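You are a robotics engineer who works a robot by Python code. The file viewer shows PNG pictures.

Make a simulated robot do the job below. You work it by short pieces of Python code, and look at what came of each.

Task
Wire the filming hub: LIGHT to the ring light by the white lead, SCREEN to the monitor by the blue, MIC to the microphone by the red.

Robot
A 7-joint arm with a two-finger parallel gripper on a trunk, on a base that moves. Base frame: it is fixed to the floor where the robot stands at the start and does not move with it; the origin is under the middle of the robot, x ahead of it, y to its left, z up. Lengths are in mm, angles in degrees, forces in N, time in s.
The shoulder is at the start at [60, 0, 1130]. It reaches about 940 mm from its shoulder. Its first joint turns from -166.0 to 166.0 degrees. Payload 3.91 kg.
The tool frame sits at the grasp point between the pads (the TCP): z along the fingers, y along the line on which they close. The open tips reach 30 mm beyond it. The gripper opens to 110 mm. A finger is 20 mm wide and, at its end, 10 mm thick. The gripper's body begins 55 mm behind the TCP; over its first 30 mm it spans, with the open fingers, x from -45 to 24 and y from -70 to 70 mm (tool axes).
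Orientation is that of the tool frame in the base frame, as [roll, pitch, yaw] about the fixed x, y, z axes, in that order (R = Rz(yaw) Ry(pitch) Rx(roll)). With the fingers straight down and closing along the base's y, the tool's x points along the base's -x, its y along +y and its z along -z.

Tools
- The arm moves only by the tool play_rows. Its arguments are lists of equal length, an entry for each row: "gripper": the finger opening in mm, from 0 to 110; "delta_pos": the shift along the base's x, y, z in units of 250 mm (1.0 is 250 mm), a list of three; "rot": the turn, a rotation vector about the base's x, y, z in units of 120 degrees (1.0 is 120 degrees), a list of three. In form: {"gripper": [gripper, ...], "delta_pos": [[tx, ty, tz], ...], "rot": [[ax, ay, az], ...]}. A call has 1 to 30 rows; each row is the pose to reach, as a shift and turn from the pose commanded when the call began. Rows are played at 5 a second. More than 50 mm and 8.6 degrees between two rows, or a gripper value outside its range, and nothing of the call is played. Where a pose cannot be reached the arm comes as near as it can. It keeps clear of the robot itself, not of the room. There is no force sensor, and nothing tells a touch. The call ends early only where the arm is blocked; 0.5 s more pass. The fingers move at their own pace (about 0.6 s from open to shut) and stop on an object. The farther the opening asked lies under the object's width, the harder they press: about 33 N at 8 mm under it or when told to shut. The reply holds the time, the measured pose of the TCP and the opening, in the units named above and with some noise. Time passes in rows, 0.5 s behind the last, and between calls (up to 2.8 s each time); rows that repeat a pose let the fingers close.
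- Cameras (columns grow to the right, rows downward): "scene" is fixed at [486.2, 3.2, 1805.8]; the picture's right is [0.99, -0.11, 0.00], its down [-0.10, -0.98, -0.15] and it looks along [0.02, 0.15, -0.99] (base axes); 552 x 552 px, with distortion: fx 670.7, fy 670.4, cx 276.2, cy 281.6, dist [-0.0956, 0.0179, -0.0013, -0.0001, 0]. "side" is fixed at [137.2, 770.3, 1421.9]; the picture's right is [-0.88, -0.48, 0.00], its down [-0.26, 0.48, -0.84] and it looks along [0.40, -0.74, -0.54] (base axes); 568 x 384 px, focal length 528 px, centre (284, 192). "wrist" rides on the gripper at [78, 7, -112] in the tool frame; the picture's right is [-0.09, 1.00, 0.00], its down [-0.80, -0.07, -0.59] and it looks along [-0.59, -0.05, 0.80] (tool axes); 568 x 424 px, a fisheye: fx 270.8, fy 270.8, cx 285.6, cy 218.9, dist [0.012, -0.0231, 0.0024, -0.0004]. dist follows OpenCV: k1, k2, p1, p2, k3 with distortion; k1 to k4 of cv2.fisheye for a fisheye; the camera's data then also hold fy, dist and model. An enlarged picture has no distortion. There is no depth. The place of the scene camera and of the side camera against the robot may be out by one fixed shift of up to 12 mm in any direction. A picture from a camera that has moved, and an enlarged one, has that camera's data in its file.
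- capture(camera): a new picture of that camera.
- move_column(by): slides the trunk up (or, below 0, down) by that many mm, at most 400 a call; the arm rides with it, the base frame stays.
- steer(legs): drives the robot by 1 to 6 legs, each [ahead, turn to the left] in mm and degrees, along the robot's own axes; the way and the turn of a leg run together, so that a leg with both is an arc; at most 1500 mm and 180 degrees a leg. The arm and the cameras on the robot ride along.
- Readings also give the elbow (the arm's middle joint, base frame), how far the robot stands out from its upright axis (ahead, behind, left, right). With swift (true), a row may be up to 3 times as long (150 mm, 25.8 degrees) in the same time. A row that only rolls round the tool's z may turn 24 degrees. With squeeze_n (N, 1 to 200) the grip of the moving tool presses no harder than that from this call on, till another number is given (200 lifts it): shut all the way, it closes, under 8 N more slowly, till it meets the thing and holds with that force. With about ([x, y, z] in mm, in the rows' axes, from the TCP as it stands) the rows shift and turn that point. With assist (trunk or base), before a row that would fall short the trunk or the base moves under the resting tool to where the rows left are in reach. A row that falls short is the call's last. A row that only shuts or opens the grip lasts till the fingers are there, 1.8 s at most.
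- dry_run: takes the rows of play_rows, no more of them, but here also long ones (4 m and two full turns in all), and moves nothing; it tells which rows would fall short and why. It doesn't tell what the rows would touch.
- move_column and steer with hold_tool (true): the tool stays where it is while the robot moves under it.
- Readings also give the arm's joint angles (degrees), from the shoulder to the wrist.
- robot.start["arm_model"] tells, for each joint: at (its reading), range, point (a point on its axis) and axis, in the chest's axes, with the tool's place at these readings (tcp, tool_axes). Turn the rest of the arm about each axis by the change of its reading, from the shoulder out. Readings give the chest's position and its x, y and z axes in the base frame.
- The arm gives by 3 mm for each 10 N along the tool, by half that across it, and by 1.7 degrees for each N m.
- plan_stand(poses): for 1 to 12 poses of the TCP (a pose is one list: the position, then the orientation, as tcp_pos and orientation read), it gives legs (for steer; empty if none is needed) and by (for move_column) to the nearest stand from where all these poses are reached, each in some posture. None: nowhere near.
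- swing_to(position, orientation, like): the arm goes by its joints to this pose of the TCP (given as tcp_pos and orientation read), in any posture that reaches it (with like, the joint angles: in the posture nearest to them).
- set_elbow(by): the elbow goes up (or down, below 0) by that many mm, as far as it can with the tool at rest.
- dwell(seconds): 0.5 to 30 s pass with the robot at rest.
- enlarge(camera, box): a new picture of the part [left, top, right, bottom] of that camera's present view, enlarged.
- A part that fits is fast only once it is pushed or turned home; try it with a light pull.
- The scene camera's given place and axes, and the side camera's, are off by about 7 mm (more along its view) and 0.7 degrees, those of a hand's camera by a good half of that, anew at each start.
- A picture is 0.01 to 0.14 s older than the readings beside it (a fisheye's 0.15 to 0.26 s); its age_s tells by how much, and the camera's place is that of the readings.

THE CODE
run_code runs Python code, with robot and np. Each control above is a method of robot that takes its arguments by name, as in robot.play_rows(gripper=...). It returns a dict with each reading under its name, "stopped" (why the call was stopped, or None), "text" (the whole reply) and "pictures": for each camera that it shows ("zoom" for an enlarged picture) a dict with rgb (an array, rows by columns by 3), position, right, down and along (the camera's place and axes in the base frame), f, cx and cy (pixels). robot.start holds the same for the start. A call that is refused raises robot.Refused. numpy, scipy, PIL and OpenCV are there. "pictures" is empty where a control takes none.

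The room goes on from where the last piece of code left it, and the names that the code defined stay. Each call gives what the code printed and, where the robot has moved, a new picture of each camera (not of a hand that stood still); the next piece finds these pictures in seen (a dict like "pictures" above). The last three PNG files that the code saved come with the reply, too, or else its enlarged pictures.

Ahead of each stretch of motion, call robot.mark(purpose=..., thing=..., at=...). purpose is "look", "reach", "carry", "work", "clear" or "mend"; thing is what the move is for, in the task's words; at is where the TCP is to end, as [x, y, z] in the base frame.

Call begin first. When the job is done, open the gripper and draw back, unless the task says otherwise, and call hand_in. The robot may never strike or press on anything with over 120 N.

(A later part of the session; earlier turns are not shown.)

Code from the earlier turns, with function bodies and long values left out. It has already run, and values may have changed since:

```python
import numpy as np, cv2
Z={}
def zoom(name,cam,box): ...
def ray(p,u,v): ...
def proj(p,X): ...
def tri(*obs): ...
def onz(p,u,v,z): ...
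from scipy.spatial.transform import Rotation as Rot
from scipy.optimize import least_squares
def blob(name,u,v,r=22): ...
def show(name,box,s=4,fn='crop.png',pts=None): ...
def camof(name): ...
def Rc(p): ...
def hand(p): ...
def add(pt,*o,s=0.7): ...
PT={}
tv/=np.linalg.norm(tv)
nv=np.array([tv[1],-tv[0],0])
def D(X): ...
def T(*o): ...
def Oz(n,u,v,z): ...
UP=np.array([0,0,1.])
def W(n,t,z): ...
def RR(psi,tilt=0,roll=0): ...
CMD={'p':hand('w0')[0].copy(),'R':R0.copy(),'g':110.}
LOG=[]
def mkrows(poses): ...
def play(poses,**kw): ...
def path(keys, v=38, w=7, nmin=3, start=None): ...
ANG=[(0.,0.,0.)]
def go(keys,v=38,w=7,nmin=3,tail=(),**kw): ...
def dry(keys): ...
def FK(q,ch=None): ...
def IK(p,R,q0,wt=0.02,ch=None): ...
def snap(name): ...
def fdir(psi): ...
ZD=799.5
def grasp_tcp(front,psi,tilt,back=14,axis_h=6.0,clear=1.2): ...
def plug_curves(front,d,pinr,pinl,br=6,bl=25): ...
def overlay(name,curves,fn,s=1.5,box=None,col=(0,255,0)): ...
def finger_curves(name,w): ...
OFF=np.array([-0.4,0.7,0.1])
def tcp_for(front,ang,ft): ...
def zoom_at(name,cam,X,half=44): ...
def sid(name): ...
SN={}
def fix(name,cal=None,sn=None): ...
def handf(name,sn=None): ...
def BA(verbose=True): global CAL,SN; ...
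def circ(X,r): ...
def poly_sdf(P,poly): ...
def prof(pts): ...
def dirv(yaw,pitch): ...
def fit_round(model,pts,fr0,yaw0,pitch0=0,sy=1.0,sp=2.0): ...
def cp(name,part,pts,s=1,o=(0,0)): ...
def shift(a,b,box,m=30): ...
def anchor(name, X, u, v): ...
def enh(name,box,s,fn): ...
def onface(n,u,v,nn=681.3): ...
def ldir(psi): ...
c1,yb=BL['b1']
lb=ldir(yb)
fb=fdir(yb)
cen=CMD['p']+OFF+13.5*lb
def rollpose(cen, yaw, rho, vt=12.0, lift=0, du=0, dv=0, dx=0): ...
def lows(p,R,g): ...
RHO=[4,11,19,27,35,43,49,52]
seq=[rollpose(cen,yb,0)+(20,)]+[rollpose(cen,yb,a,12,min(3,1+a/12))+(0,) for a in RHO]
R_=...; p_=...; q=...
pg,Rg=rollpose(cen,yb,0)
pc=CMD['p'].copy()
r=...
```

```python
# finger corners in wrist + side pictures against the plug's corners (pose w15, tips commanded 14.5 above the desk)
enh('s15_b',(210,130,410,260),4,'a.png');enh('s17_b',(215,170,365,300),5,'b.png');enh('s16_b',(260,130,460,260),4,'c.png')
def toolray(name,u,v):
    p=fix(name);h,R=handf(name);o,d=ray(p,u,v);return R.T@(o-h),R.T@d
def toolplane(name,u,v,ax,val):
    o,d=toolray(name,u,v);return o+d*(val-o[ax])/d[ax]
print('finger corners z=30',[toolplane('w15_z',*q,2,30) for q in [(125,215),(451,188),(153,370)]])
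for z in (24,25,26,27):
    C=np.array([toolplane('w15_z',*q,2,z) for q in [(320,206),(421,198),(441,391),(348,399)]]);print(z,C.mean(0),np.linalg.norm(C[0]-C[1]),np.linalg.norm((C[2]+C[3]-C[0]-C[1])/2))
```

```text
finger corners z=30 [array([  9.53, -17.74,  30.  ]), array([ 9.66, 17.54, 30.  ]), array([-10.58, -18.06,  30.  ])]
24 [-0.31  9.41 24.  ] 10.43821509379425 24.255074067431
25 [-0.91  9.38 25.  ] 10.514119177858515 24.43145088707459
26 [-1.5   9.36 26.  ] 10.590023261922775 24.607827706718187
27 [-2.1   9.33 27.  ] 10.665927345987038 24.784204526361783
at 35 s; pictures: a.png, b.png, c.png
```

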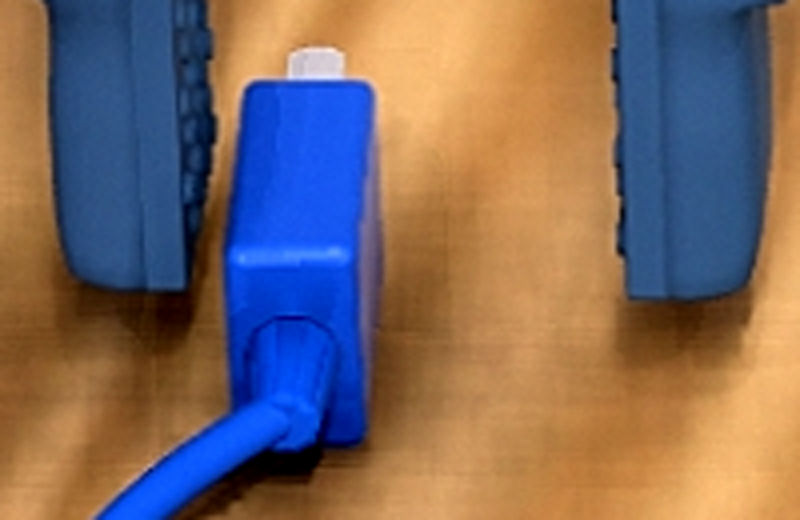

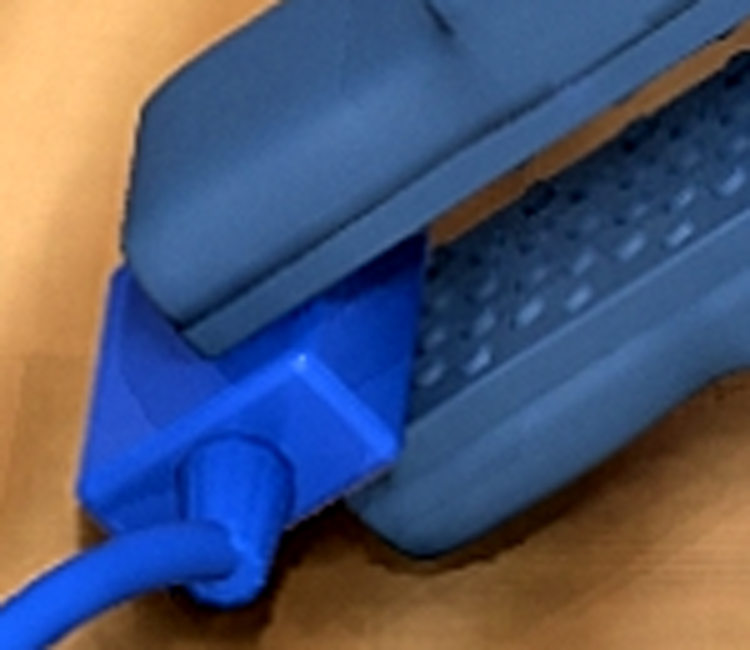

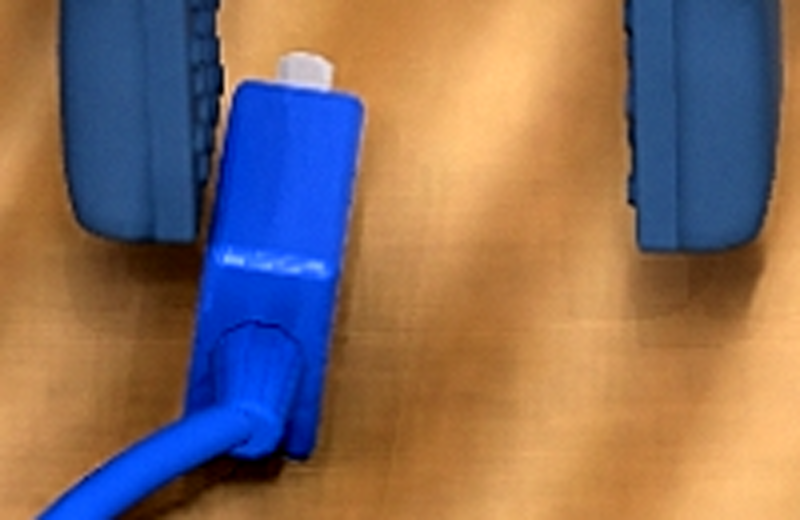

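```python
def usecmd(name):
    p,R=hand(name);SN[sid(name)]=np.r_[CMD['p']+OFF-p,Rot.from_matrix(CMD['R']@R.T).as_rotvec(degrees=True)]
usecmd('w18')
print('top back corners (wrist, z=819)',[Oz('w18_z',*q,ZD+19.3) for q in [(309,268),(363,240),(321,459)]])
print('bottom back near corner',Oz('w18_z',188,238,ZD+.2))
print('fixed cams',[T(('c18_b',*a),('s18_b',*b)) for a,b in [((275,212),(232,246)),((328,303),(243,203)),((233,192),(243,288)),((256,224),(249,265))]])
print('cone ends wrist',Oz('w18_z',266,150,ZD+9.75),Oz('w18_z',274,229,ZD+9.75))
print('cone dia',np.linalg.norm(toolplane('w17_z',245,150,2,32)-toolplane('w17_z',318,145,2,32)),np.linalg.norm(toolplane('w17_z',245,70,2,32)-toolplane('w17_z',297,66,2,32)))
# front box and body of the gripper, from the side camera at pose w1
def sideplane(n,u,v,hn,ax,val):
    h,R=handf(hn);o,d=ray(fix(n),u,v);o=R.T@(o-h);d=R.T@d;return o+d*(val-o[ax])/d[ax]
print('front box',[sideplane('s1_fing',*q,'w1',0,-45) for q in [(188,50),(294,65)]],[sideplane('s1_hand',*q,'w1',0,-45) for q in [(236,280),(285,286)]])
print('rail',[sideplane('s1_fing',*q,'w1',0,-24) for q in [(76,24),(456,73)]],'grey',[sideplane('s1_hand',*q,'w1',0,-24) for q in [(186,283),(360,306),(187,252),(360,270)]])
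```

```text
top back corners (wrist, z=819) [array([597.2 ,  41.57, 818.8 ]), array([606.59,  45.53, 818.8 ]), array([606.87,  18.23, 818.8 ])]
bottom back near corner [597.02  41.38 799.7 ]
fixed cams [(array([603.59,  48.46, 817.65]), [0.16, 0.16]), (array([613.65,  24.95, 817.07]), [0.12, 0.12]), (array([595.4 ,  55.16, 808.09]), [0.15, 0.15]), (array([599.18,  46.25, 810.39]), [0.48, 0.48])]
cone ends wrist [597.31  53.48 809.25] [601.36  44.62 809.25]
cone dia 7.810100041186761 5.38267686379813
front box [array([-45.  , -14.7 , -59.61]), array([-45.  ,  15.42, -59.78])] [array([-45.  , -15.27, -91.4 ]), array([-45.  ,  14.95, -91.87])]
rail [array([-24.  , -54.48, -53.75]), array([-24.  ,  55.94, -55.67])] grey [array([-24.  , -53.9 , -77.09]), array([-24.  ,  56.42, -77.95]), array([-24.  , -53.59, -97.28]), array([ -24.  ,   54.89, -100.54])]
at 35 s; pictures: none, as the robot has not moved
```

```python
def conepose(back,yaw,gam=37,dv=0,du=0,dx=0,zG=28.0):
    R=RR(yaw,0,gam);G=np.array([back[0],back[1],ZD+9.75])-(11+dx)*fdir(yaw)
    return G-R[:,2]*(zG+dv)-R[:,1]*du-OFF,R
back=np.array([601.5,44.0,0]);yb1=-66.5
print('yaw checks',np.degrees(np.arctan2(18.23-41.57,606.87-597.2)),np.degrees(np.arctan2(24.95-48.46,613.65-603.59)))
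pre,Rp=conepose(back,yb1,37,dv=9,dx=3,du=-.5)
FTb=np.array([-36.3,0,28.0])
aS=(18,0,-53);tS=tcp_for(PT['SCREEN']-16*nv,aS,FTb)
ANG[0]=(yb,0,52)
k1=[(CMD['p']-12*fb-1.5*lb+2*UP,(yb-1,0,48),13),(pre,(yb1,0,37),12)]
k2=[(pre+UP*45+20*tv,(yb1+8,0,22),0),(W(590,-10,895),(-8,0,-22),0),(tS-28*nv+UP*8,(14,0,-49),0),(tS,aS,0)]
ps1,_=path(k1,v=14,w=6);ps2,_=path(k2,v=30,w=7,start=(pre,(yb1,0,37),0))
print(len(ps1),len(ps2),robot.dry_run(**mkrows(ps1+ps2))['text'])
q=np.array(LOG[-1]['joint angles'])
for i,(p_,R_,_) in enumerate(ps1+ps2):
    q,e=IK(p_,R_,q)
    if i%3==0: print(q.round(0),round(e,2),FK(q)[2][3].round(0),D(FK(q)[2][5]).round(0))
```

```text
yaw checks -67.49527424014366 -66.83377166902822
4 23 every row is in reach
[-18.  59. -28. 126. 144.  63. -66.] 0.0 [ 390.   92. 1298.] [ 391. -176.  976.]
[-23.  54. -26. 122. 137.  42. -55.] 0.0 [ 370.  112. 1323.] [ 440. -145. 1003.]
[-21.  49. -24. 120. 123.  31. -46.] 0.0 [ 352.   97. 1355.] [ 459. -141. 1039.]
[-31.  48. -33. 112.  74.  32.  -4.] 0.01 [ 329.  140. 1361.] [ 514. -119. 1085.]
[-42.  54. -42. 103.  53.  44.   8.] 0.0 [ 318.  196. 1331.] [ 567.  -77. 1097.]
[-49.  59. -46.  95.  40.  51.  10.] 0.0 [ 302.  240. 1302.] [ 605.  -14. 1096.]
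[-58.  66. -50.  88.  29.  57.  12.] 0.0 [ 272.  287. 1265.] [ 625.   73. 1082.]
[-68.  76. -53.  79.  20.  63.  17.] 0.0 [ 228.  336. 1199.] [ 623.  189. 1029.]
[-72.  85. -56.  70.  14.  66.  20.] 0.0 [ 210.  351. 1141.] [620. 251. 978.]
at 35 s; pictures: scene, wrist, side
```

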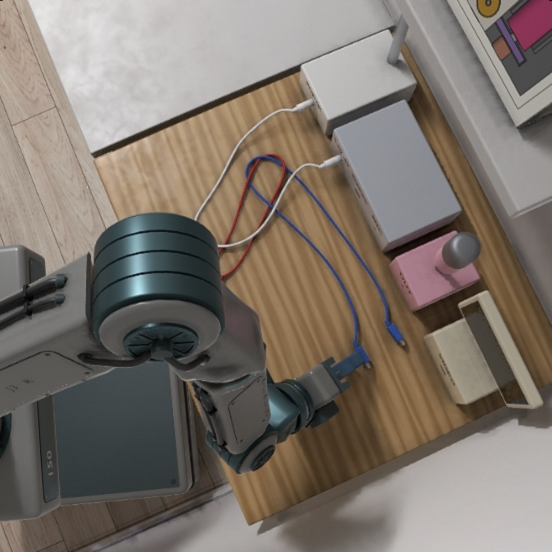

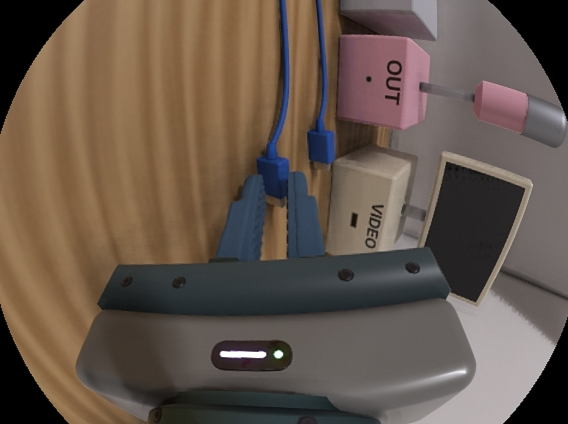

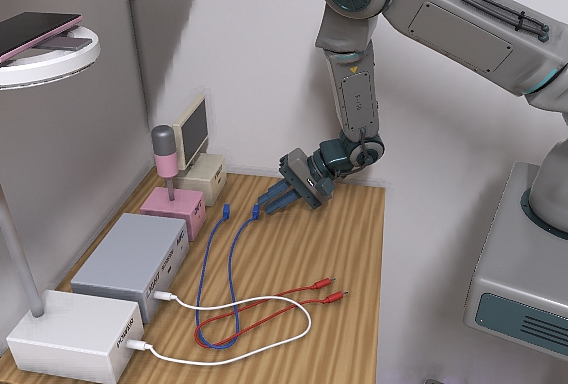

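```python
pre,Rp=conepose(back,-67,37,dv=10,dx=3,du=-.5);yb1=-67
robot.mark(purpose='mend',thing='blue plug, grip its strain relief',at=conepose(back,yb1)[0].round(0).tolist())
tipnow=CMD['p']+CMD['R'][:,2]*30;tippre=pre+Rp[:,2]*30
print(ldir(yb1)@(tippre-tipnow),fdir(yb1)@(tippre-tipnow),(tippre-tipnow)[2])
ps=[]
for s,sl,up in ((.2,0,1),(.5,.1,2.5),(.8,.45,2.5),(1,1,0)):
    d=tippre-tipnow;df=fdir(yb1)*(d@fdir(yb1));R_=RR(yb+(yb1-yb)*s,0,52-15*s)
    ps.append((tipnow+df*s+(d-df)*sl+UP*up-R_[:,2]*30,R_,12))
r=play(ps);ANG[0]=(yb1,0,37)
snap('w19');usecmd('w19');zoom('w19_z','wrist',[225,140,325,240]);zoom('s19_b','side',[215,172,307,234]);zoom('c19_b','scene',[315,310,407,402])
```

```text
9.739937158484636 -25.476511493187353 -8.05862863163918
clock: 36.2
tcp_pos: [575.6, 46.3, 840.2]
orientation: [142.8, 0.1, 112.8]
gripper_width: 12.0
joint angles: [-23.2, 54.4, -26.7, 122.0, 138.0, 41.9, -55.2]
elbow: [370.4, 115.6, 1325.1]
joints allow a turn about the tool's z of: [270.0, -180.0]
trunk travel left (down, up): [-575.0, 35.0]
robot x, y, heading: [-0.3, 0.8, 0.1]
stands out: [608.0, 255.0, 260.0, 258.0]
chest position: [0.8, 0.6, 1127.9]
chest axes: [[1.0, 0.0001, -0.0001], [-0.0001, 1.0, -0.0003], [0.0001, 0.0003, 1.0]]
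cmd [575.75  47.41 839.8 ] read-cmd [-0.15 -1.11  0.4 ] []
hand [574.12  46.99 838.88] hand-cmd [-1.62 -0.42 -0.92] rot err [ 0.11 -0.13 -0.08] read-hand(tool) [-1.21  1.67 -0.4 ]
w19_z 5.45 times; it has an f, cx and cy of its own 1477.1 345.4 450.1 (568, 568, 3)
s19_b 6.17 times; it has an f, cx and cy of its own 3256.8 426.0 124.1 (384, 568, 3)
c19_b 5.94 times; it has an f, cx and cy of its own 3985.6 -230.9 -169.2 (552, 552, 3)
at 36 s; pictures: scene, wrist, side, 135_zoom.png, 136_zoom.png, 137_zoom.png
```

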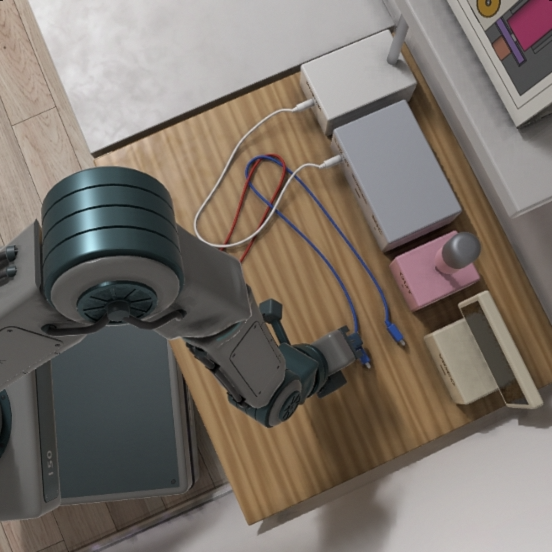

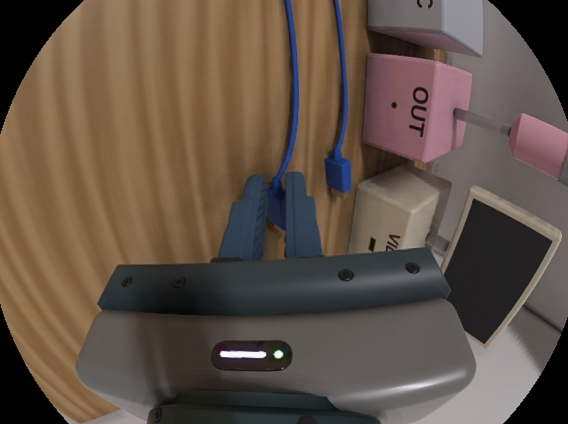

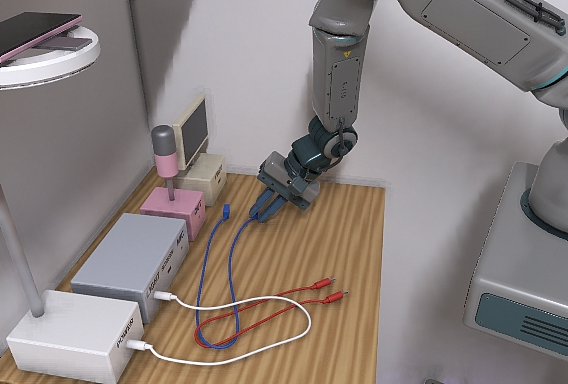

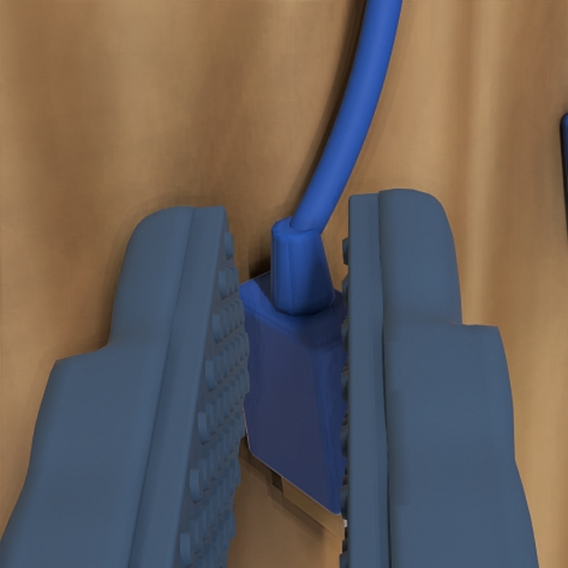

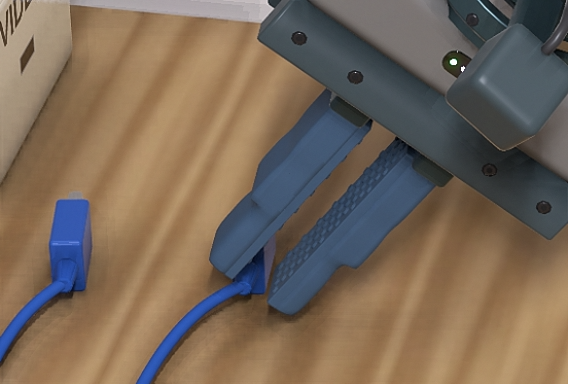

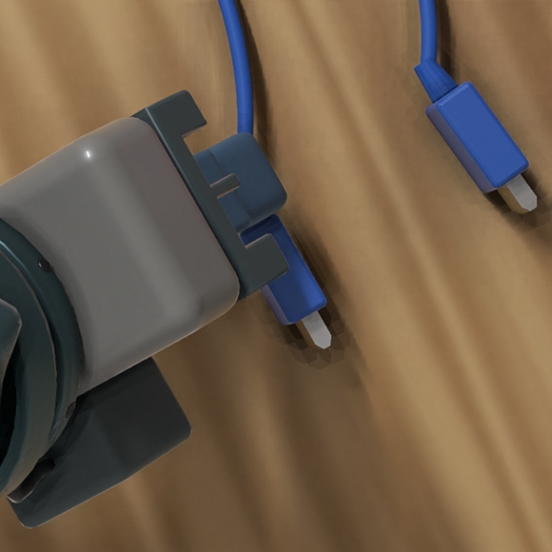

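```python
BLEN,BW,BH,CL=25.3,10.7,19.4,9.7
def blue_axes(yaw,pitch,roll):
    f=dirv(yaw,pitch);l=ldir(yaw);u=np.cross(f,l);E=Rot.from_rotvec(f*np.radians(roll)).as_matrix()
    return np.stack([f,E@l,E@u],1)   # columns: along, thin direction, wide direction (roll 0 = on edge)
def joint_fit(wn,obs,tobs,x0,prior,verbose=True):
    # x: plug back-face centre(3), yaw,pitch,roll, hand shift(3) from the commanded pose
    usecmd(wn);base=SN[sid(wn)].copy()
    def res(x):
        sn=dict(SN);sn[sid(wn)]=base+np.r_[x[6:9],0,0,0];A=blue_axes(*x[3:6]);r=[]
        for n,P,u,v,s in obs:
            X=PT[P] if isinstance(P,str) else x[:3]+A@np.array(P)
            r+=list((proj(fix(n,sn=sn),X)[0]-[u,v])/s)
        h,R=handf(wn,sn)
        for n,P,u,v,s in tobs: r+=list((proj(fix(n,sn=sn),h+R@np.array(P))[0]-[u,v])/s)
        return np.r_[r,(x-x0)/prior]
    s=least_squares(res,x0,loss='soft_l1');x=s.x;SN[sid(wn)]=base+np.r_[x[6:9],0,0,0];h,R=handf(wn)
    if verbose:
        print('x',x,'sd',np.sqrt(np.diag(np.linalg.inv(s.jac.T@s.jac))));print('res',s.fun[:2*(len(obs)+len(tobs))].round(1))
        print('back in tool',R.T@(x[:3]-h),'axis in tool',R.T@blue_axes(*x[3:6])[:,0])
    return x
a,b,e=BW/2-.3,BH/2-.3,.3
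obs=[('w19_z',(-CL,0,0),297,229,3),('w19_z',(0,0,0),302,297,3),('w19_z',(BLEN-e,-a,-b),250,452,3),('w19_z',(BLEN-e,-a,b),338,515,3),
 ('c18_b',(e,a,b),275,212,1.5),('c18_b',(BLEN-e,a,b),328,303,1.5),('c18_b',(-CL,0,0),233,192,2),('c19_b',(BLEN-e,-a,b),292,321,2),
 ('s18_b',(e,a,b),232,246,1.5),('s18_b',(BLEN-e,a,b),243,203,1.5),('s18_b',(e,-a,-b),266,293,1.5),('s18_b',(e,-a,b),265,247,1.5),('s18_b',(BLEN-e,-a,b),274,204,1.5)]
tobs=[('s19_b',(9.7,6.6,30),232,280,1.5),('s19_b',(9.7,-6.6,30),269,307,1.5)]
x=joint_fit('w19',obs,tobs,np.array([600,45,808.4,-67,0,0,0,0,0.]),np.array([5,5,.7,3,1,1,2,2,1.5]))
h,R=handf('w19');print('finger corners in wrist',[toolplane('w19_z',*q,2,30) for q in [(225,207),(349,195)]])
```

```text
x [598.81  46.36 808.16 -66.67  -0.5   -0.38   1.59  -4.62  -3.56] sd [0.24 0.27 0.34 0.61 0.71 0.83 0.84 0.66 1.08]
res [-0.5 -0.8  0.8  1.   0.4  0.4  0.   2.1 -0.1  1.4 -0.9 -0.9 -0.6 -0.3
 -0.3  0.6  0.  -0.3 -0.3  0.1 -0.6  1.4 -1.1 -0.  -0.5  0.4  1.6 -1.5
 -0.6 -4.7]
back in tool [-5.89  0.02 35.31] axis in tool [-1.   -0.    0.01]
finger corners in wrist [array([ 9.54, -6.83, 30.  ]), array([ 9.79,  6.62, 30.  ])]
at 36 s; pictures: none, as the robot has not moved
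```

```python
def hand_curves(wn,g):
    h,R=handf(wn);C=[]
    for sg in(-1,1):
        y=sg*(g/2+.6);Y=sg*(g/2+10)
        C.append([[9.7,y,5],[9.7,y,30],[-9.7,y,30],[-9.7,y,5]]);C.append([[9.7,y,30],[9.7,Y,30],[-9.7,Y,30],[-9.7,y,30]]);C.append([[9.7,Y,30],[9.7,Y,8]]);C.append([[-9.7,Y,30],[-9.7,Y,8]])
    return [h+np.array(c)@R.T for c in C]
def box_curves(o,A,s0,s1,w,hh):
    c=lambda s:[[s,w/2,hh/2],[s,-w/2,hh/2],[s,-w/2,-hh/2],[s,w/2,-hh/2],[s,w/2,hh/2]]
    C=[c(s0),c(s1)]+[[c(s0)[i],c(s1)[i]] for i in range(4)]
    return [o+np.array(k)@A.T for k in C]
def blue_curves(x):
    A=blue_axes(*x[3:6]);return box_curves(x[:3],A,0,BLEN,BW,BH)+box_curves(x[:3],A,BLEN,BLEN+9.5,4.5,14)+[x[:3]+np.array([[0,0,0],[-CL,0,0]])@A.T]
usecmd('w19')
cu=hand_curves('w19',12)+blue_curves(x)
overlay('s19_b',cu,'a.png',5,(190,200,350,340));overlay('c19_b',cu,'b.png',3.5,(160,110,360,360));overlay('w19_z',cu,'c.png',1.5)
```

```text
at 36 s; pictures: a.png, b.png, c.png
```

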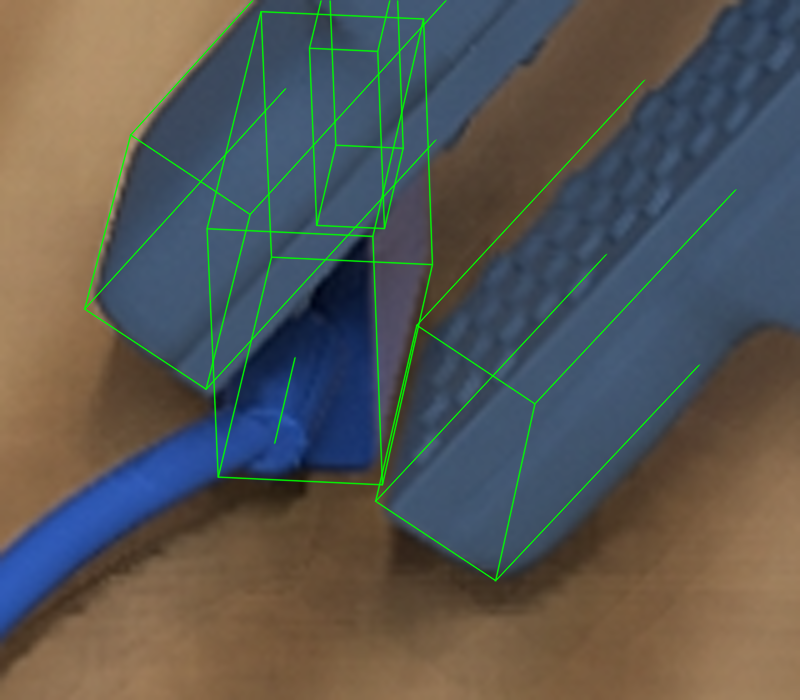

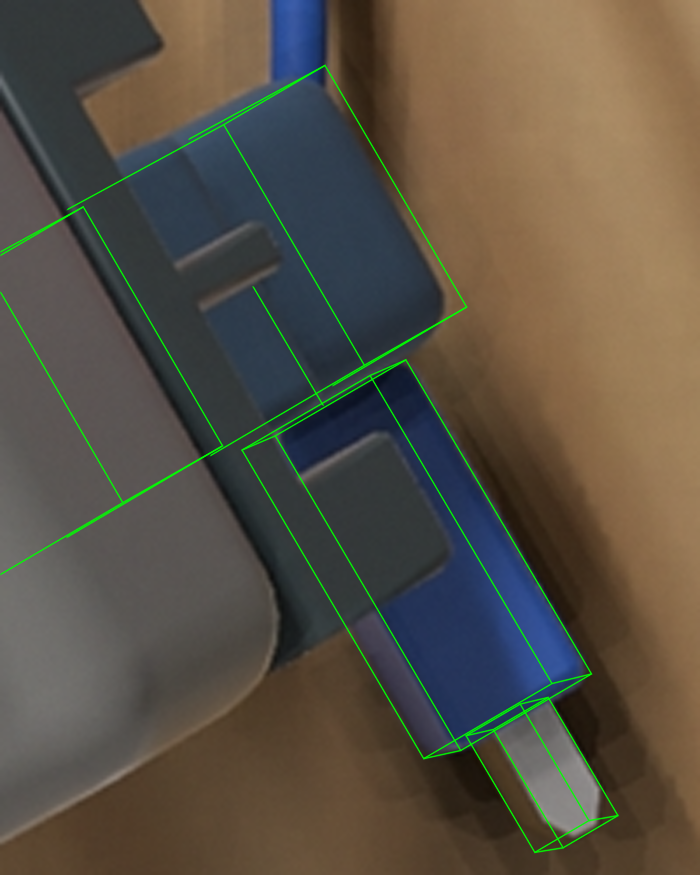

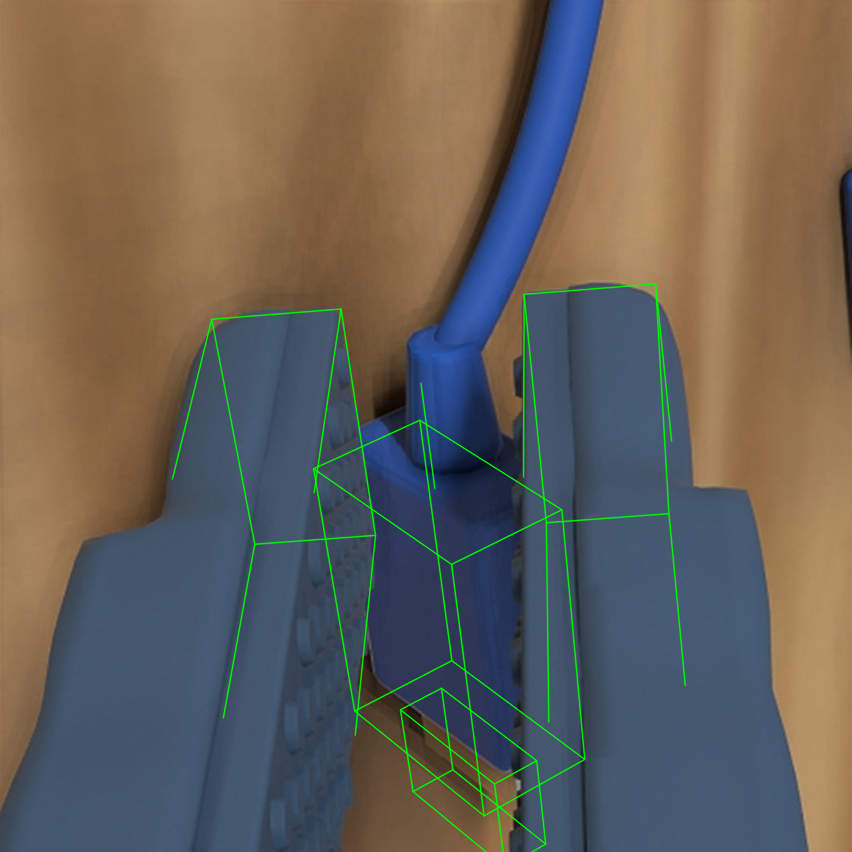

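```python
snap('w20');usecmd('w20');zoom('w20_z','wrist',[225,140,325,240]);zoom('s20_b','side',[215,172,307,234]);zoom('c20_b','scene',[315,310,407,402])
print(Z['w20']['age_s'],shift('w19_z','w20_z',(270,215,330,320),40),shift('s19_b','s20_b',(265,270,320,320)),shift('c19_b','c20_b',(150,85,290,200)))
cu=hand_curves('w20',12)+blue_curves(x)
overlay('s20_b',cu,'a.png',5,(190,200,350,340));overlay('c20_b',cu,'b.png',3.5,(160,110,360,360));overlay('w20_z',cu,'c.png',1.5)
```

```text
hand [574.12  46.99 838.88] hand-cmd [-1.62 -0.42 -0.92] rot err [ 0.11 -0.13 -0.08] read-hand(tool) [-1.21  1.67 -0.4 ]
w20_z 5.45 times; it has an f, cx and cy of its own 1477.1 345.4 450.1 (568, 568, 3)
s20_b 6.17 times; it has an f, cx and cy of its own 3256.8 426.0 124.1 (384, 568, 3)
c20_b 5.94 times; it has an f, cx and cy of its own 3985.6 -230.9 -169.2 (552, 552, 3)
0.235 (np.float64(0.01), np.float64(0.01), 1.0) (np.float64(0.02), np.float64(0.01), 1.0) (np.float64(0.0), np.float64(-0.01), 1.0)
at 36 s; pictures: a.png, b.png, c.png
```

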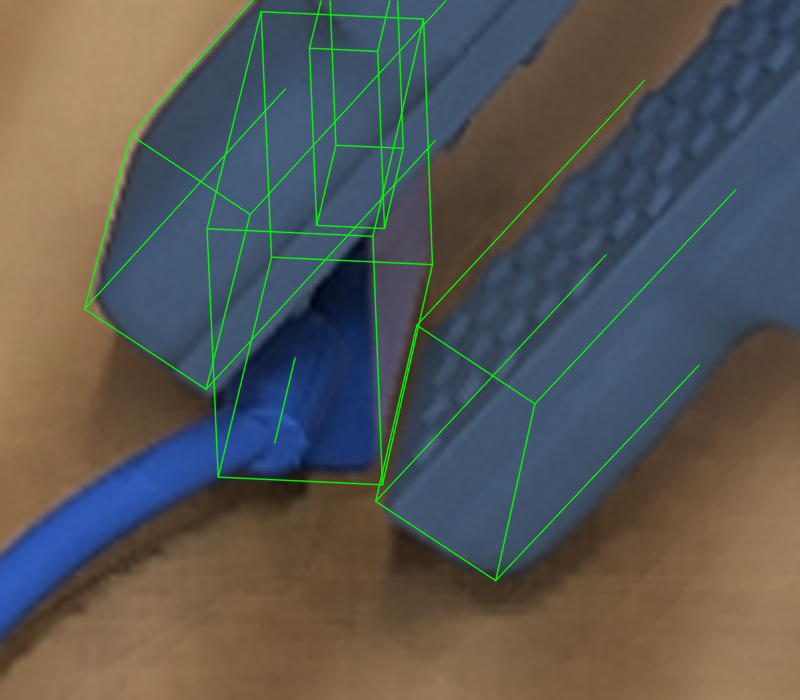

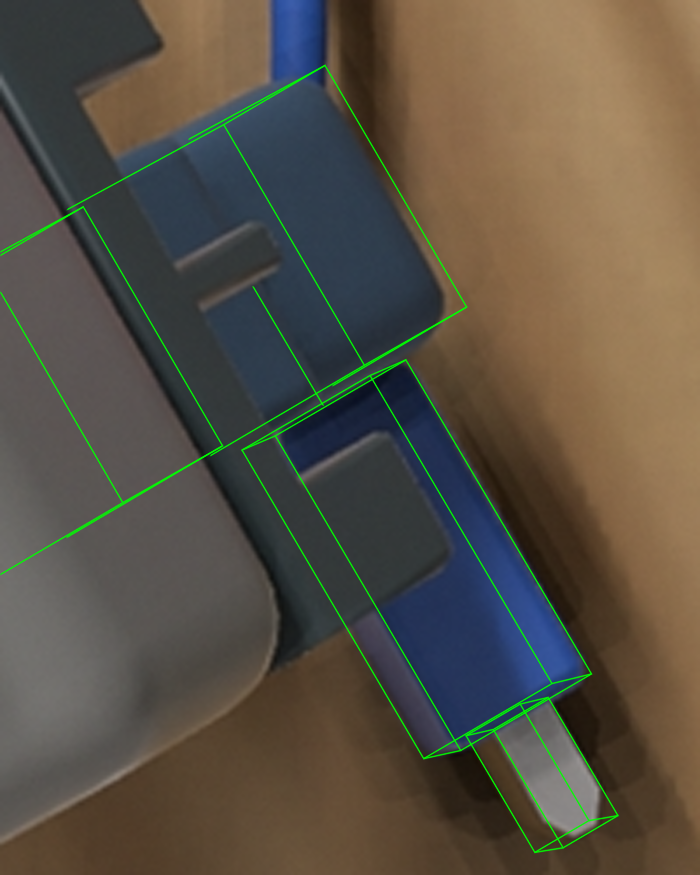

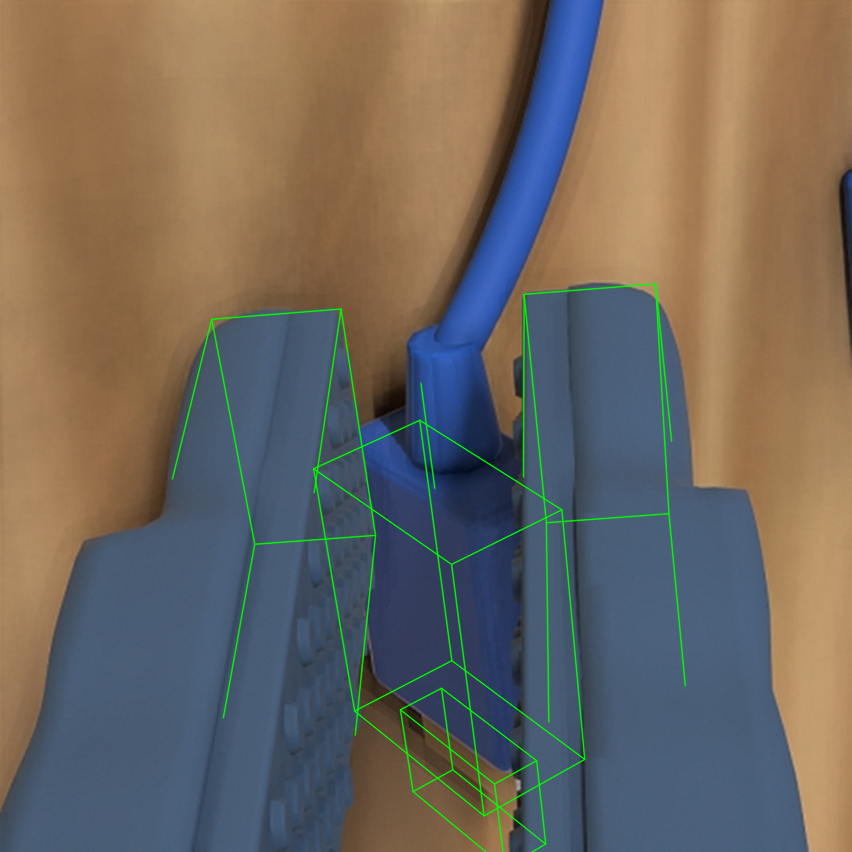

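```python
usecmd('w20');h,R=handf('w20');dh=-0.8*ldir(yb1)+0.4*fdir(yb1)-0.7*UP
bt=R.T@(x[:3]-(h+dh));print('plug back in tool',bt)
want=np.array([-10.9,-0.4,28.0]);tg=CMD['p']+R@(bt-want);print(R@(bt-want))
pc=CMD['p'].copy();Rk=CMD['R']
side=R@np.array([bt[0]-want[0],bt[1]-want[1],0])
r=play([(pc+side+(tg-pc-side)*.35,Rk,12),(pc+side+(tg-pc-side)*.8,Rk,12),(tg,Rk,12),(tg,Rk,0)])
snap('w21');usecmd('w21');zoom('w21_z','wrist',[225,140,325,240]);zoom('s21_b','side',[215,172,307,234]);zoom('c21_b','scene',[315,310,407,402])
```

```text
plug back in tool [-10.37  -1.33  37.86]
[ 4.57  2.51 -8.44]
clock: 37.4
tcp_pos: [579.7, 50.7, 832.5]
orientation: [142.7, 0.1, 112.8]
gripper_width: 6.3
joint angles: [-23.4, 55.7, -26.5, 120.8, 138.9, 42.0, -55.3]
elbow: [370.5, 118.5, 1314.6]
joints allow a turn about the tool's z of: [270.0, -180.0]
trunk travel left (down, up): [-575.0, 35.0]
robot x, y, heading: [-0.3, 0.8, 0.1]
stands out: [610.0, 255.0, 259.0, 258.0]
chest position: [0.7, 1.1, 1128.3]
chest axes: [[1.0, -0.0001, 0.0005], [0.0001, 1.0, -0.0001], [-0.0005, 0.0001, 1.0]]
cmd [580.32  49.92 831.36] read-cmd [-0.62  0.78  1.14] []
hand [576.97  50.05 833.02] hand-cmd [-3.35  0.13  1.65] rot err [ 0.09 -0.34 -0.09] read-hand(tool) [-0.46  1.89  2.09]
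w21_z 5.45 times; it has an f, cx and cy of its own 1477.1 345.4 450.1 (568, 568, 3)
s21_b 6.17 times; it has an f, cx and cy of its own 3256.8 426.0 124.1 (384, 568, 3)
c21_b 5.94 times; it has an f, cx and cy of its own 3985.6 -230.9 -169.2 (552, 552, 3)
at 37 s; pictures: scene, wrist, side, 145_zoom.png, 146_zoom.png, 147_zoom.png
```

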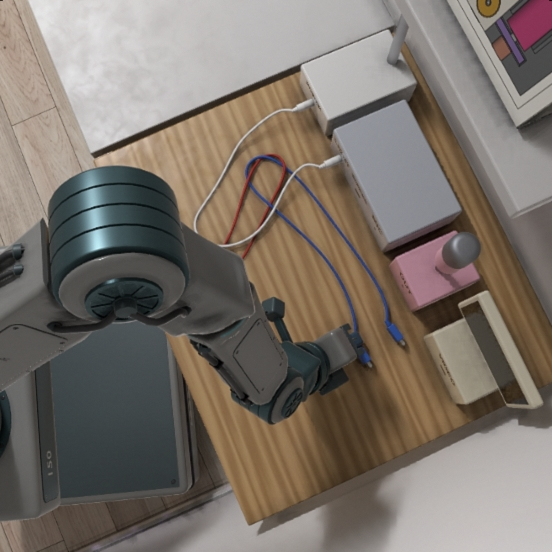

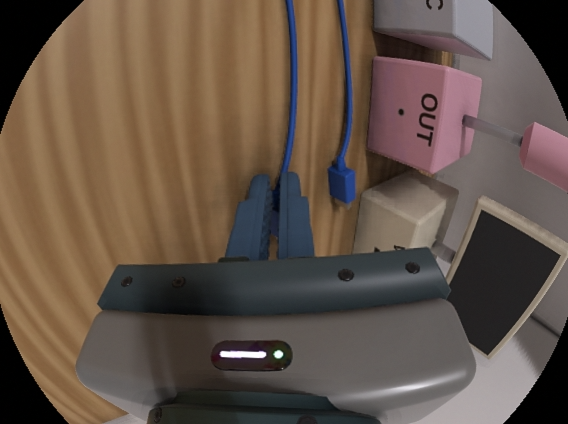

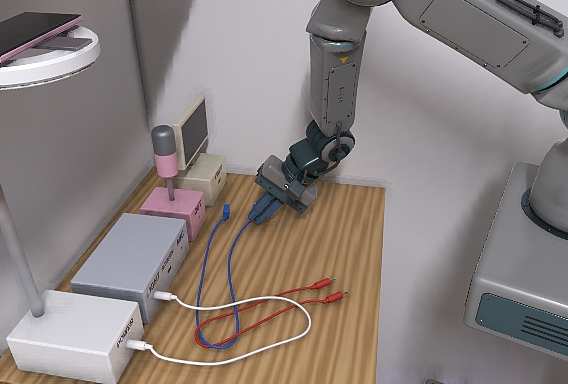

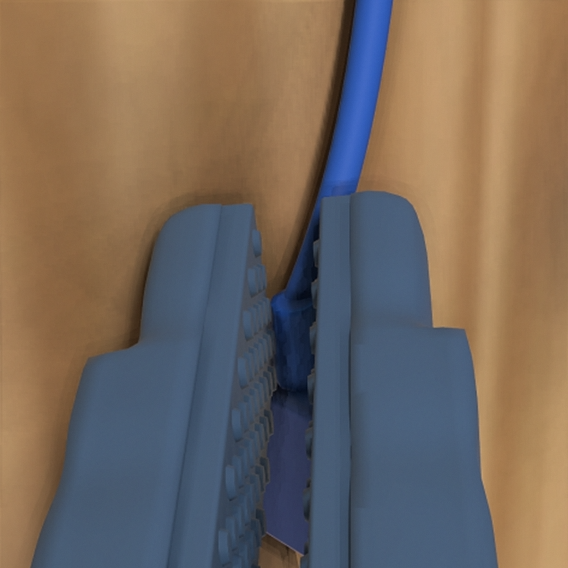

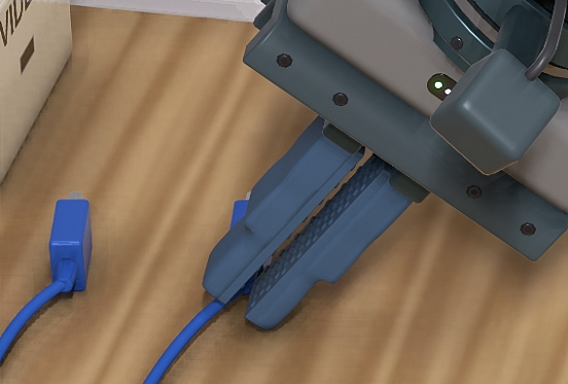

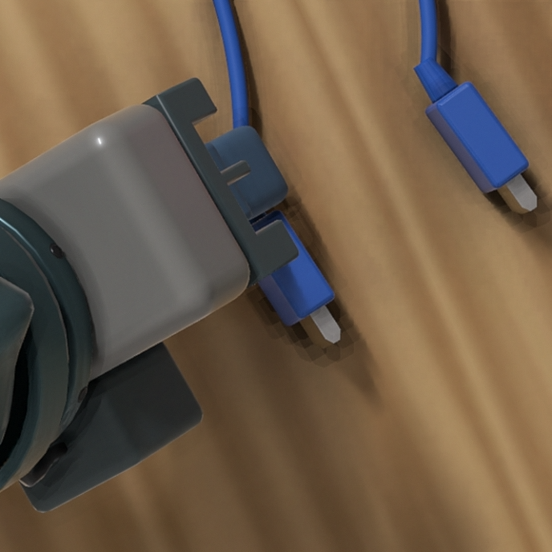

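```python
robot.mark(purpose='carry',thing='blue lead to SCREEN on the hub',at=tS.round(0).tolist())
pc=CMD['p'].copy();print(D(pc),D(tS))
r=go([(pc+UP*26+6*tv+3*nv,(yb1+5,0,34),0),(W(590,-10,884),(0,0,8),0)],v=28,w=7)
snap('w22');usecmd('w22');zoom('w22_z','wrist',[230,165,320,255])
h,R=handf('w22');X=h+R@np.array([-20,0,28]);zoom_at('s22','side',X,46);zoom_at('c22','scene',X,46)
```

```text
[ 567.31 -131.96  831.36] [629.19  89.17 847.48]
14 rows
clock: 40.5
tcp_pos: [563.4, 173.4, 884.3]
orientation: [172.2, -0.1, -179.9]
gripper_width: 6.3
joint angles: [-37.9, 51.7, -30.2, 100.2, 50.3, 41.6, -22.9]
elbow: [322.1, 182.3, 1342.9]
joints allow a turn about the tool's z of: [210.0, -230.0]
trunk travel left (down, up): [-575.0, 35.0]
robot x, y, heading: [-0.3, 0.8, 0.1]
stands out: [622.0, 255.0, 260.0, 258.0]
chest position: [0.4, 0.4, 1129.9]
chest axes: [[1.0, 0.0001, -0.0001], [-0.0001, 1.0, -0.0003], [0.0001, 0.0003, 1.0]]
cmd [564.18 172.91 884.  ] read-cmd [-0.78  0.49  0.3 ] []
hand [564.23 173.36 883.43] hand-cmd [ 0.05  0.44 -0.57] rot err [0.04 0.14 0.06] read-hand(tool) [ 0.83  0.17 -0.86]
w22_z 6.16 times; it has an f, cx and cy of its own 1667.2 352.1 341.1 (568, 568, 3)
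s22 6.17 times; it has an f, cx and cy of its own 3256.8 666.8 -61.1 (384, 568, 3)
c22 5.98 times; it has an f, cx and cy of its own 4007.5 -94.5 429.3 (552, 552, 3)
at 41 s; pictures: scene, wrist, side, 151_zoom.png, 152_zoom.png, 153_zoom.png
```

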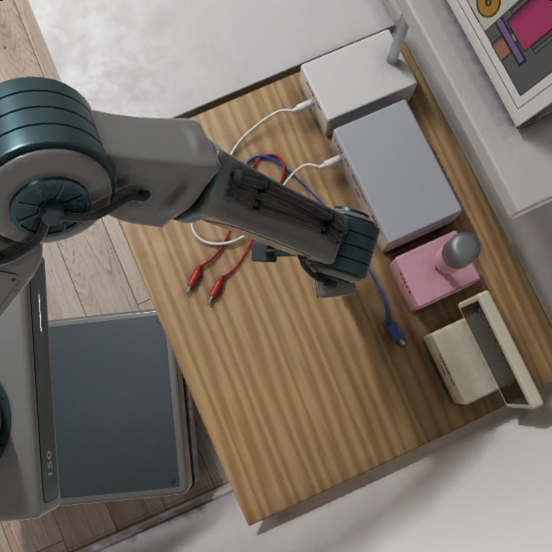

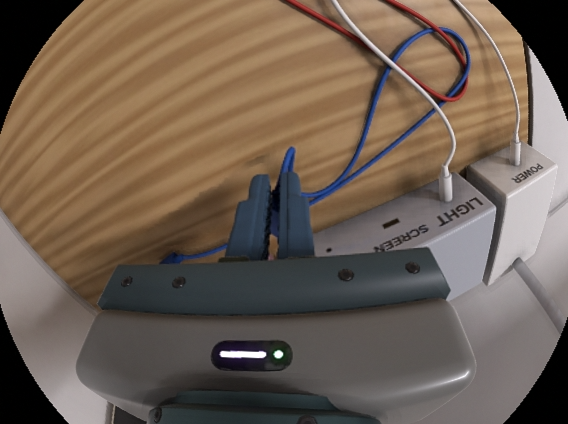

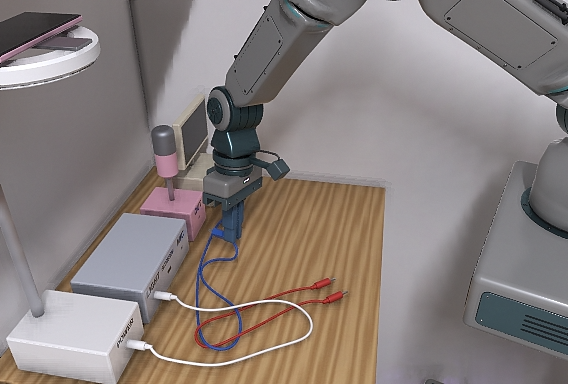

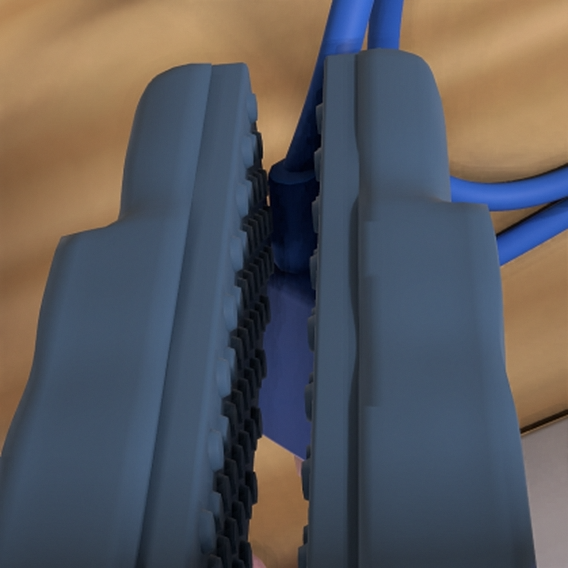

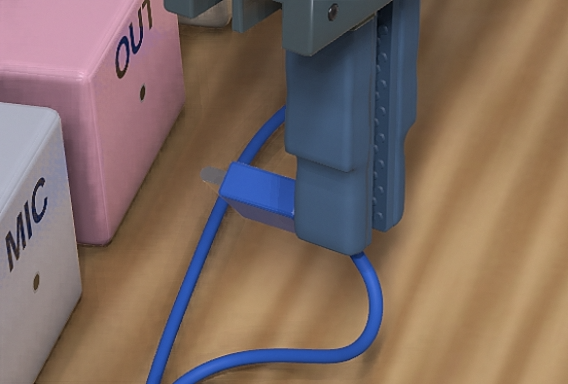

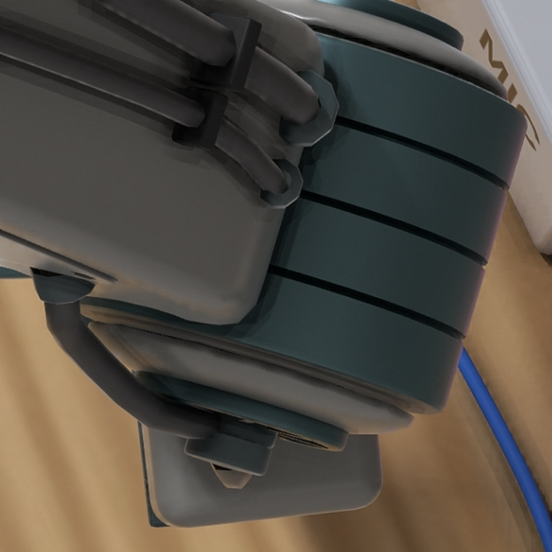

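```python
enh('s22',(190,140,410,270),4.5,'a.png');enh('w22_z',(230,140,350,520),2.5,'b.png');enh('c21_b',(190,110,360,360),3.5,'c.png')
```

```text
at 41 s; pictures: a.png, b.png, c.png
```

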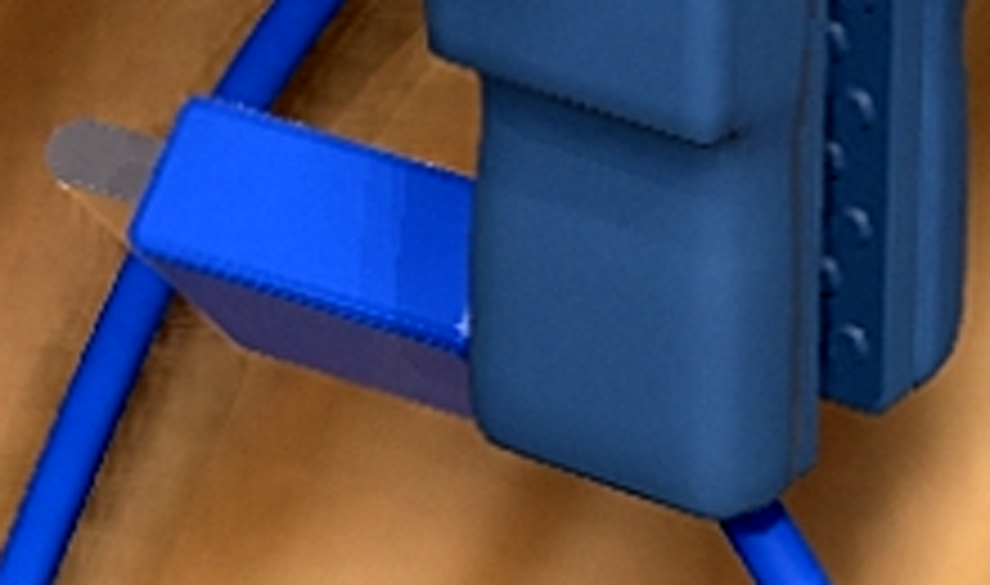

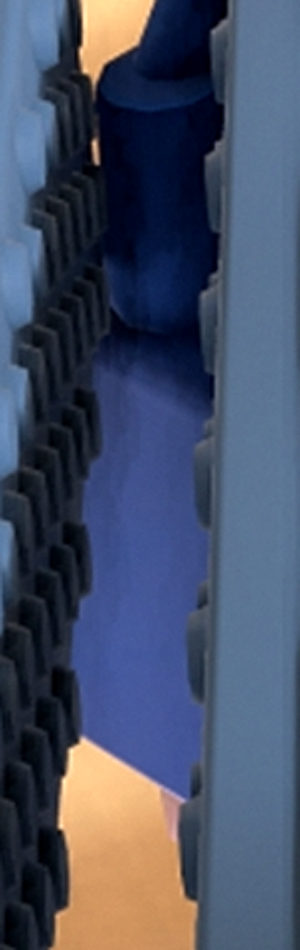

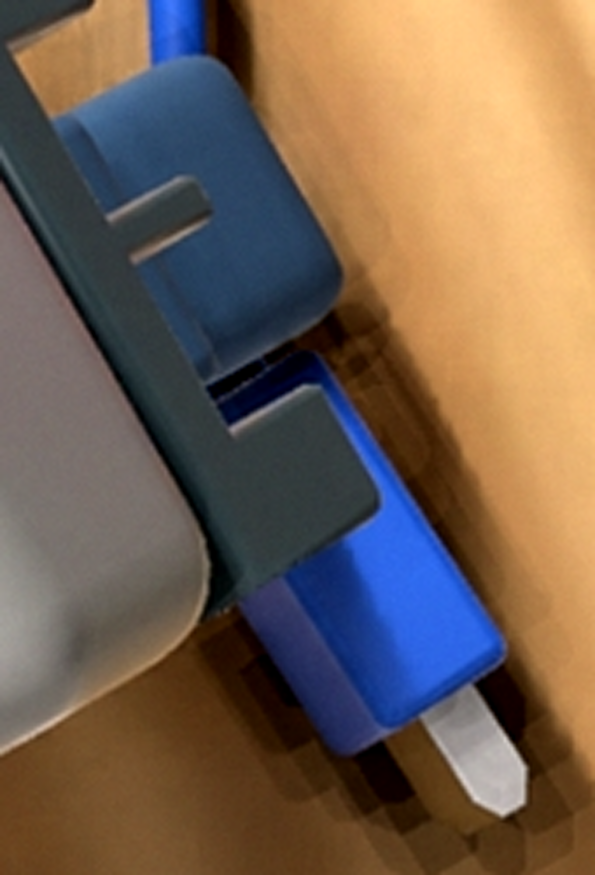

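```python
def inhand_axes(x):
    # plug axes in the tool frame: nominal along -x, on edge at roll 0 with the hand upright
    return RR(0).T@blue_axes(*x[3:6])
def lines_res(p,A,B,u,v):
    a,b=proj(p,np.array([A,B]));d=(b-a)/np.linalg.norm(b-a);return d[0]*(v-a[1])-d[1]*(u-a[0])
def inhand_fit(views,obs,x0,prior,hp=1.2):
    # obs: (picture, snapshot, 'p'|'t'|'w', point or pair of points, u, v, sigma)
    base={w:SN[sid(w)].copy() for w in views};m=len(x0)
    def res(x):
        sn=dict(SN)
        for i,w in enumerate(views): sn[sid(w)]=base[w]+np.r_[x[m+3*i:m+3*i+3],0,0,0]
        A=inhand_axes(x);r=[];H={w:handf(w,sn) for w in views};FP={n:fix(n,sn=sn) for n in {o[0] for o in obs}}
        for n,w,k,P,u,v,s in obs:
            h,R=H[w];P=np.atleast_2d(np.array(P,float))
            X=P if k=='w' else h+(P if k=='t' else x[:3]+P@A.T)@R.T
            r+=[lines_res(FP[n],X[0],X[1],u,v)/s] if len(X)==2 else list((proj(FP[n],X)[0]-[u,v])/s)
        return np.r_[r,(x[:m]-x0)/prior,x[m:]/hp]
    s=least_squares(res,np.r_[x0,np.zeros(3*len(views))],loss='soft_l1');x=s.x
    for i,w in enumerate(views): SN[sid(w)]=base[w]+np.r_[x[m+3*i:m+3*i+3],0,0,0]
    print('x',x,'\nsd',np.sqrt(np.diag(np.linalg.inv(s.jac.T@s.jac))));print('res',s.fun[:-len(x)].round(1))
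    for w in views: KEEP[w]=base[w]
    return x[:m]
KEEP={}
def ob(n,w,k,P,uv,s,sc=1,o=(0,0)): return (n,w,k,P,(uv[0]+.5)/sc-.5+o[0],(uv[1]+.5)/sc-.5+o[1],s)
def inhand_curves(w,x):
    h,R=handf(w);A=R@inhand_axes(x);o=h+R@x[:3]
    return box_curves(o,A,0,BLEN,BW,BH)+box_curves(o,A,BLEN,BLEN+8,4.5,14)+[o+np.array([[BLEN+9.5,0,7],[BLEN+9.5,0,-7]])@A.T]+[o+np.array([[0,0,0],[-CL,0,0]])@A.T]
BW,BH=10.6,19.0;a,b,e=BW/2-.25,BH/2-.25,.25;L=BLEN-e
S22=dict(sc=4.5,o=(190,140));C21=dict(sc=3.5,o=(190,110));W22=dict(sc=2.5,o=(230,140))
O1=[ob('s22','w22','p',(L,-a,b),(192,97),1.2,**S22),ob('s22','w22','p',(L,a,b),(130,243),1.2,**S22),ob('s22','w22','p',(L,a,-b),(243,349),1.2,**S22),
 ob('s22','w22','p',[(0,-a,b),(L,-a,b)],(470,180),.8,**S22),ob('s22','w22','p',[(0,a,-b),(L,a,-b)],(468,418),.8,**S22),ob('s22','w22','p',(BLEN+9.5,0,6.7),(47,153),2,**S22),
 ob('s22','w22','t',(9.7,-3.75,30),(882,413),1.2,**S22),ob('s22','w22','t',(9.7,3.75,30),(815,468),1.5,**S22),
 ob('c21_b','w21','p',(e,a,b),(316,348),1.2,**C21),ob('c21_b','w21','p',(L,a,b),(507,655),1.2,**C21),ob('c21_b','w21','p',(L,-a,b),(385,732),1.2,**C21),ob('c21_b','w21','p',(L,-a,-b),(340,757),1.2,**C21),ob('c21_b','w21','p',(BLEN+9.5,0,6.7),(516,810),1.5,**C21),
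 ob('c21_b','w21','t',[(9.9,12.5,28),(9.9,12.5,10)],(110,90),1.5,**C21),ob('c21_b','w21','t',[(-9.9,5,28),(-9.9,5,10)],(270,350),1.5,**C21),
 ob('s21_b','w21','t',(9.7,-3.75,30),(246,318),1.5),ob('s21_b','w21','t',(9.7,3.75,30),(222,304),1.5),
 ob('w22_z','w22','p',(-CL,0,0),(158,80),3,**W22),ob('w22_z','w22','p',[(L,-a,b),(L,-a,-b)],(82,735),1.5,**W22),ob('w22_z','w22','p',[(L,-a,b),(L,-a,-b)],(186,800),1.5,**W22)]
xi=inhand_fit(['w21','w22'],O1,np.array([-11,0,28,0,0,-40.]),np.array([2,.3,2,3,5,10]))
overlay('s22',inhand_curves('w22',xi)+hand_curves('w22',6.3),'a.png',4.5,(190,140,410,270));overlay('c21_b',inhand_curves('w21',xi)+hand_curves('w21',6.3),'c.png',3.5,(190,110,360,360));overlay('w22_z',inhand_curves('w22',xi),'b.png',2,(180,140,420,560))
```

```text
x [-12.03  -0.28  29.31   2.14  -0.7  -42.35  -0.98   0.11   0.15  -0.25
   0.68  -0.96] 
sd [0.27 0.24 0.43 0.61 0.72 0.74 0.29 0.27 0.49 0.7  0.96 0.91]
res [ 0.7  0.1  0.1 -0.1 -0.7 -0.5  0.3 -0.1  0.  -1.  -0.1  0.4  0.1 -0.1
 -0.2  1.1  0.1 -0.3  0.9 -0.7 -0.7 -0.7  0.1  0.8  2.8 -1.  -1.3 -0.4
  1.9  0.5  0.4  0.5 -0.6  0.1]
at 41 s; pictures: a.png, c.png, b.png
```

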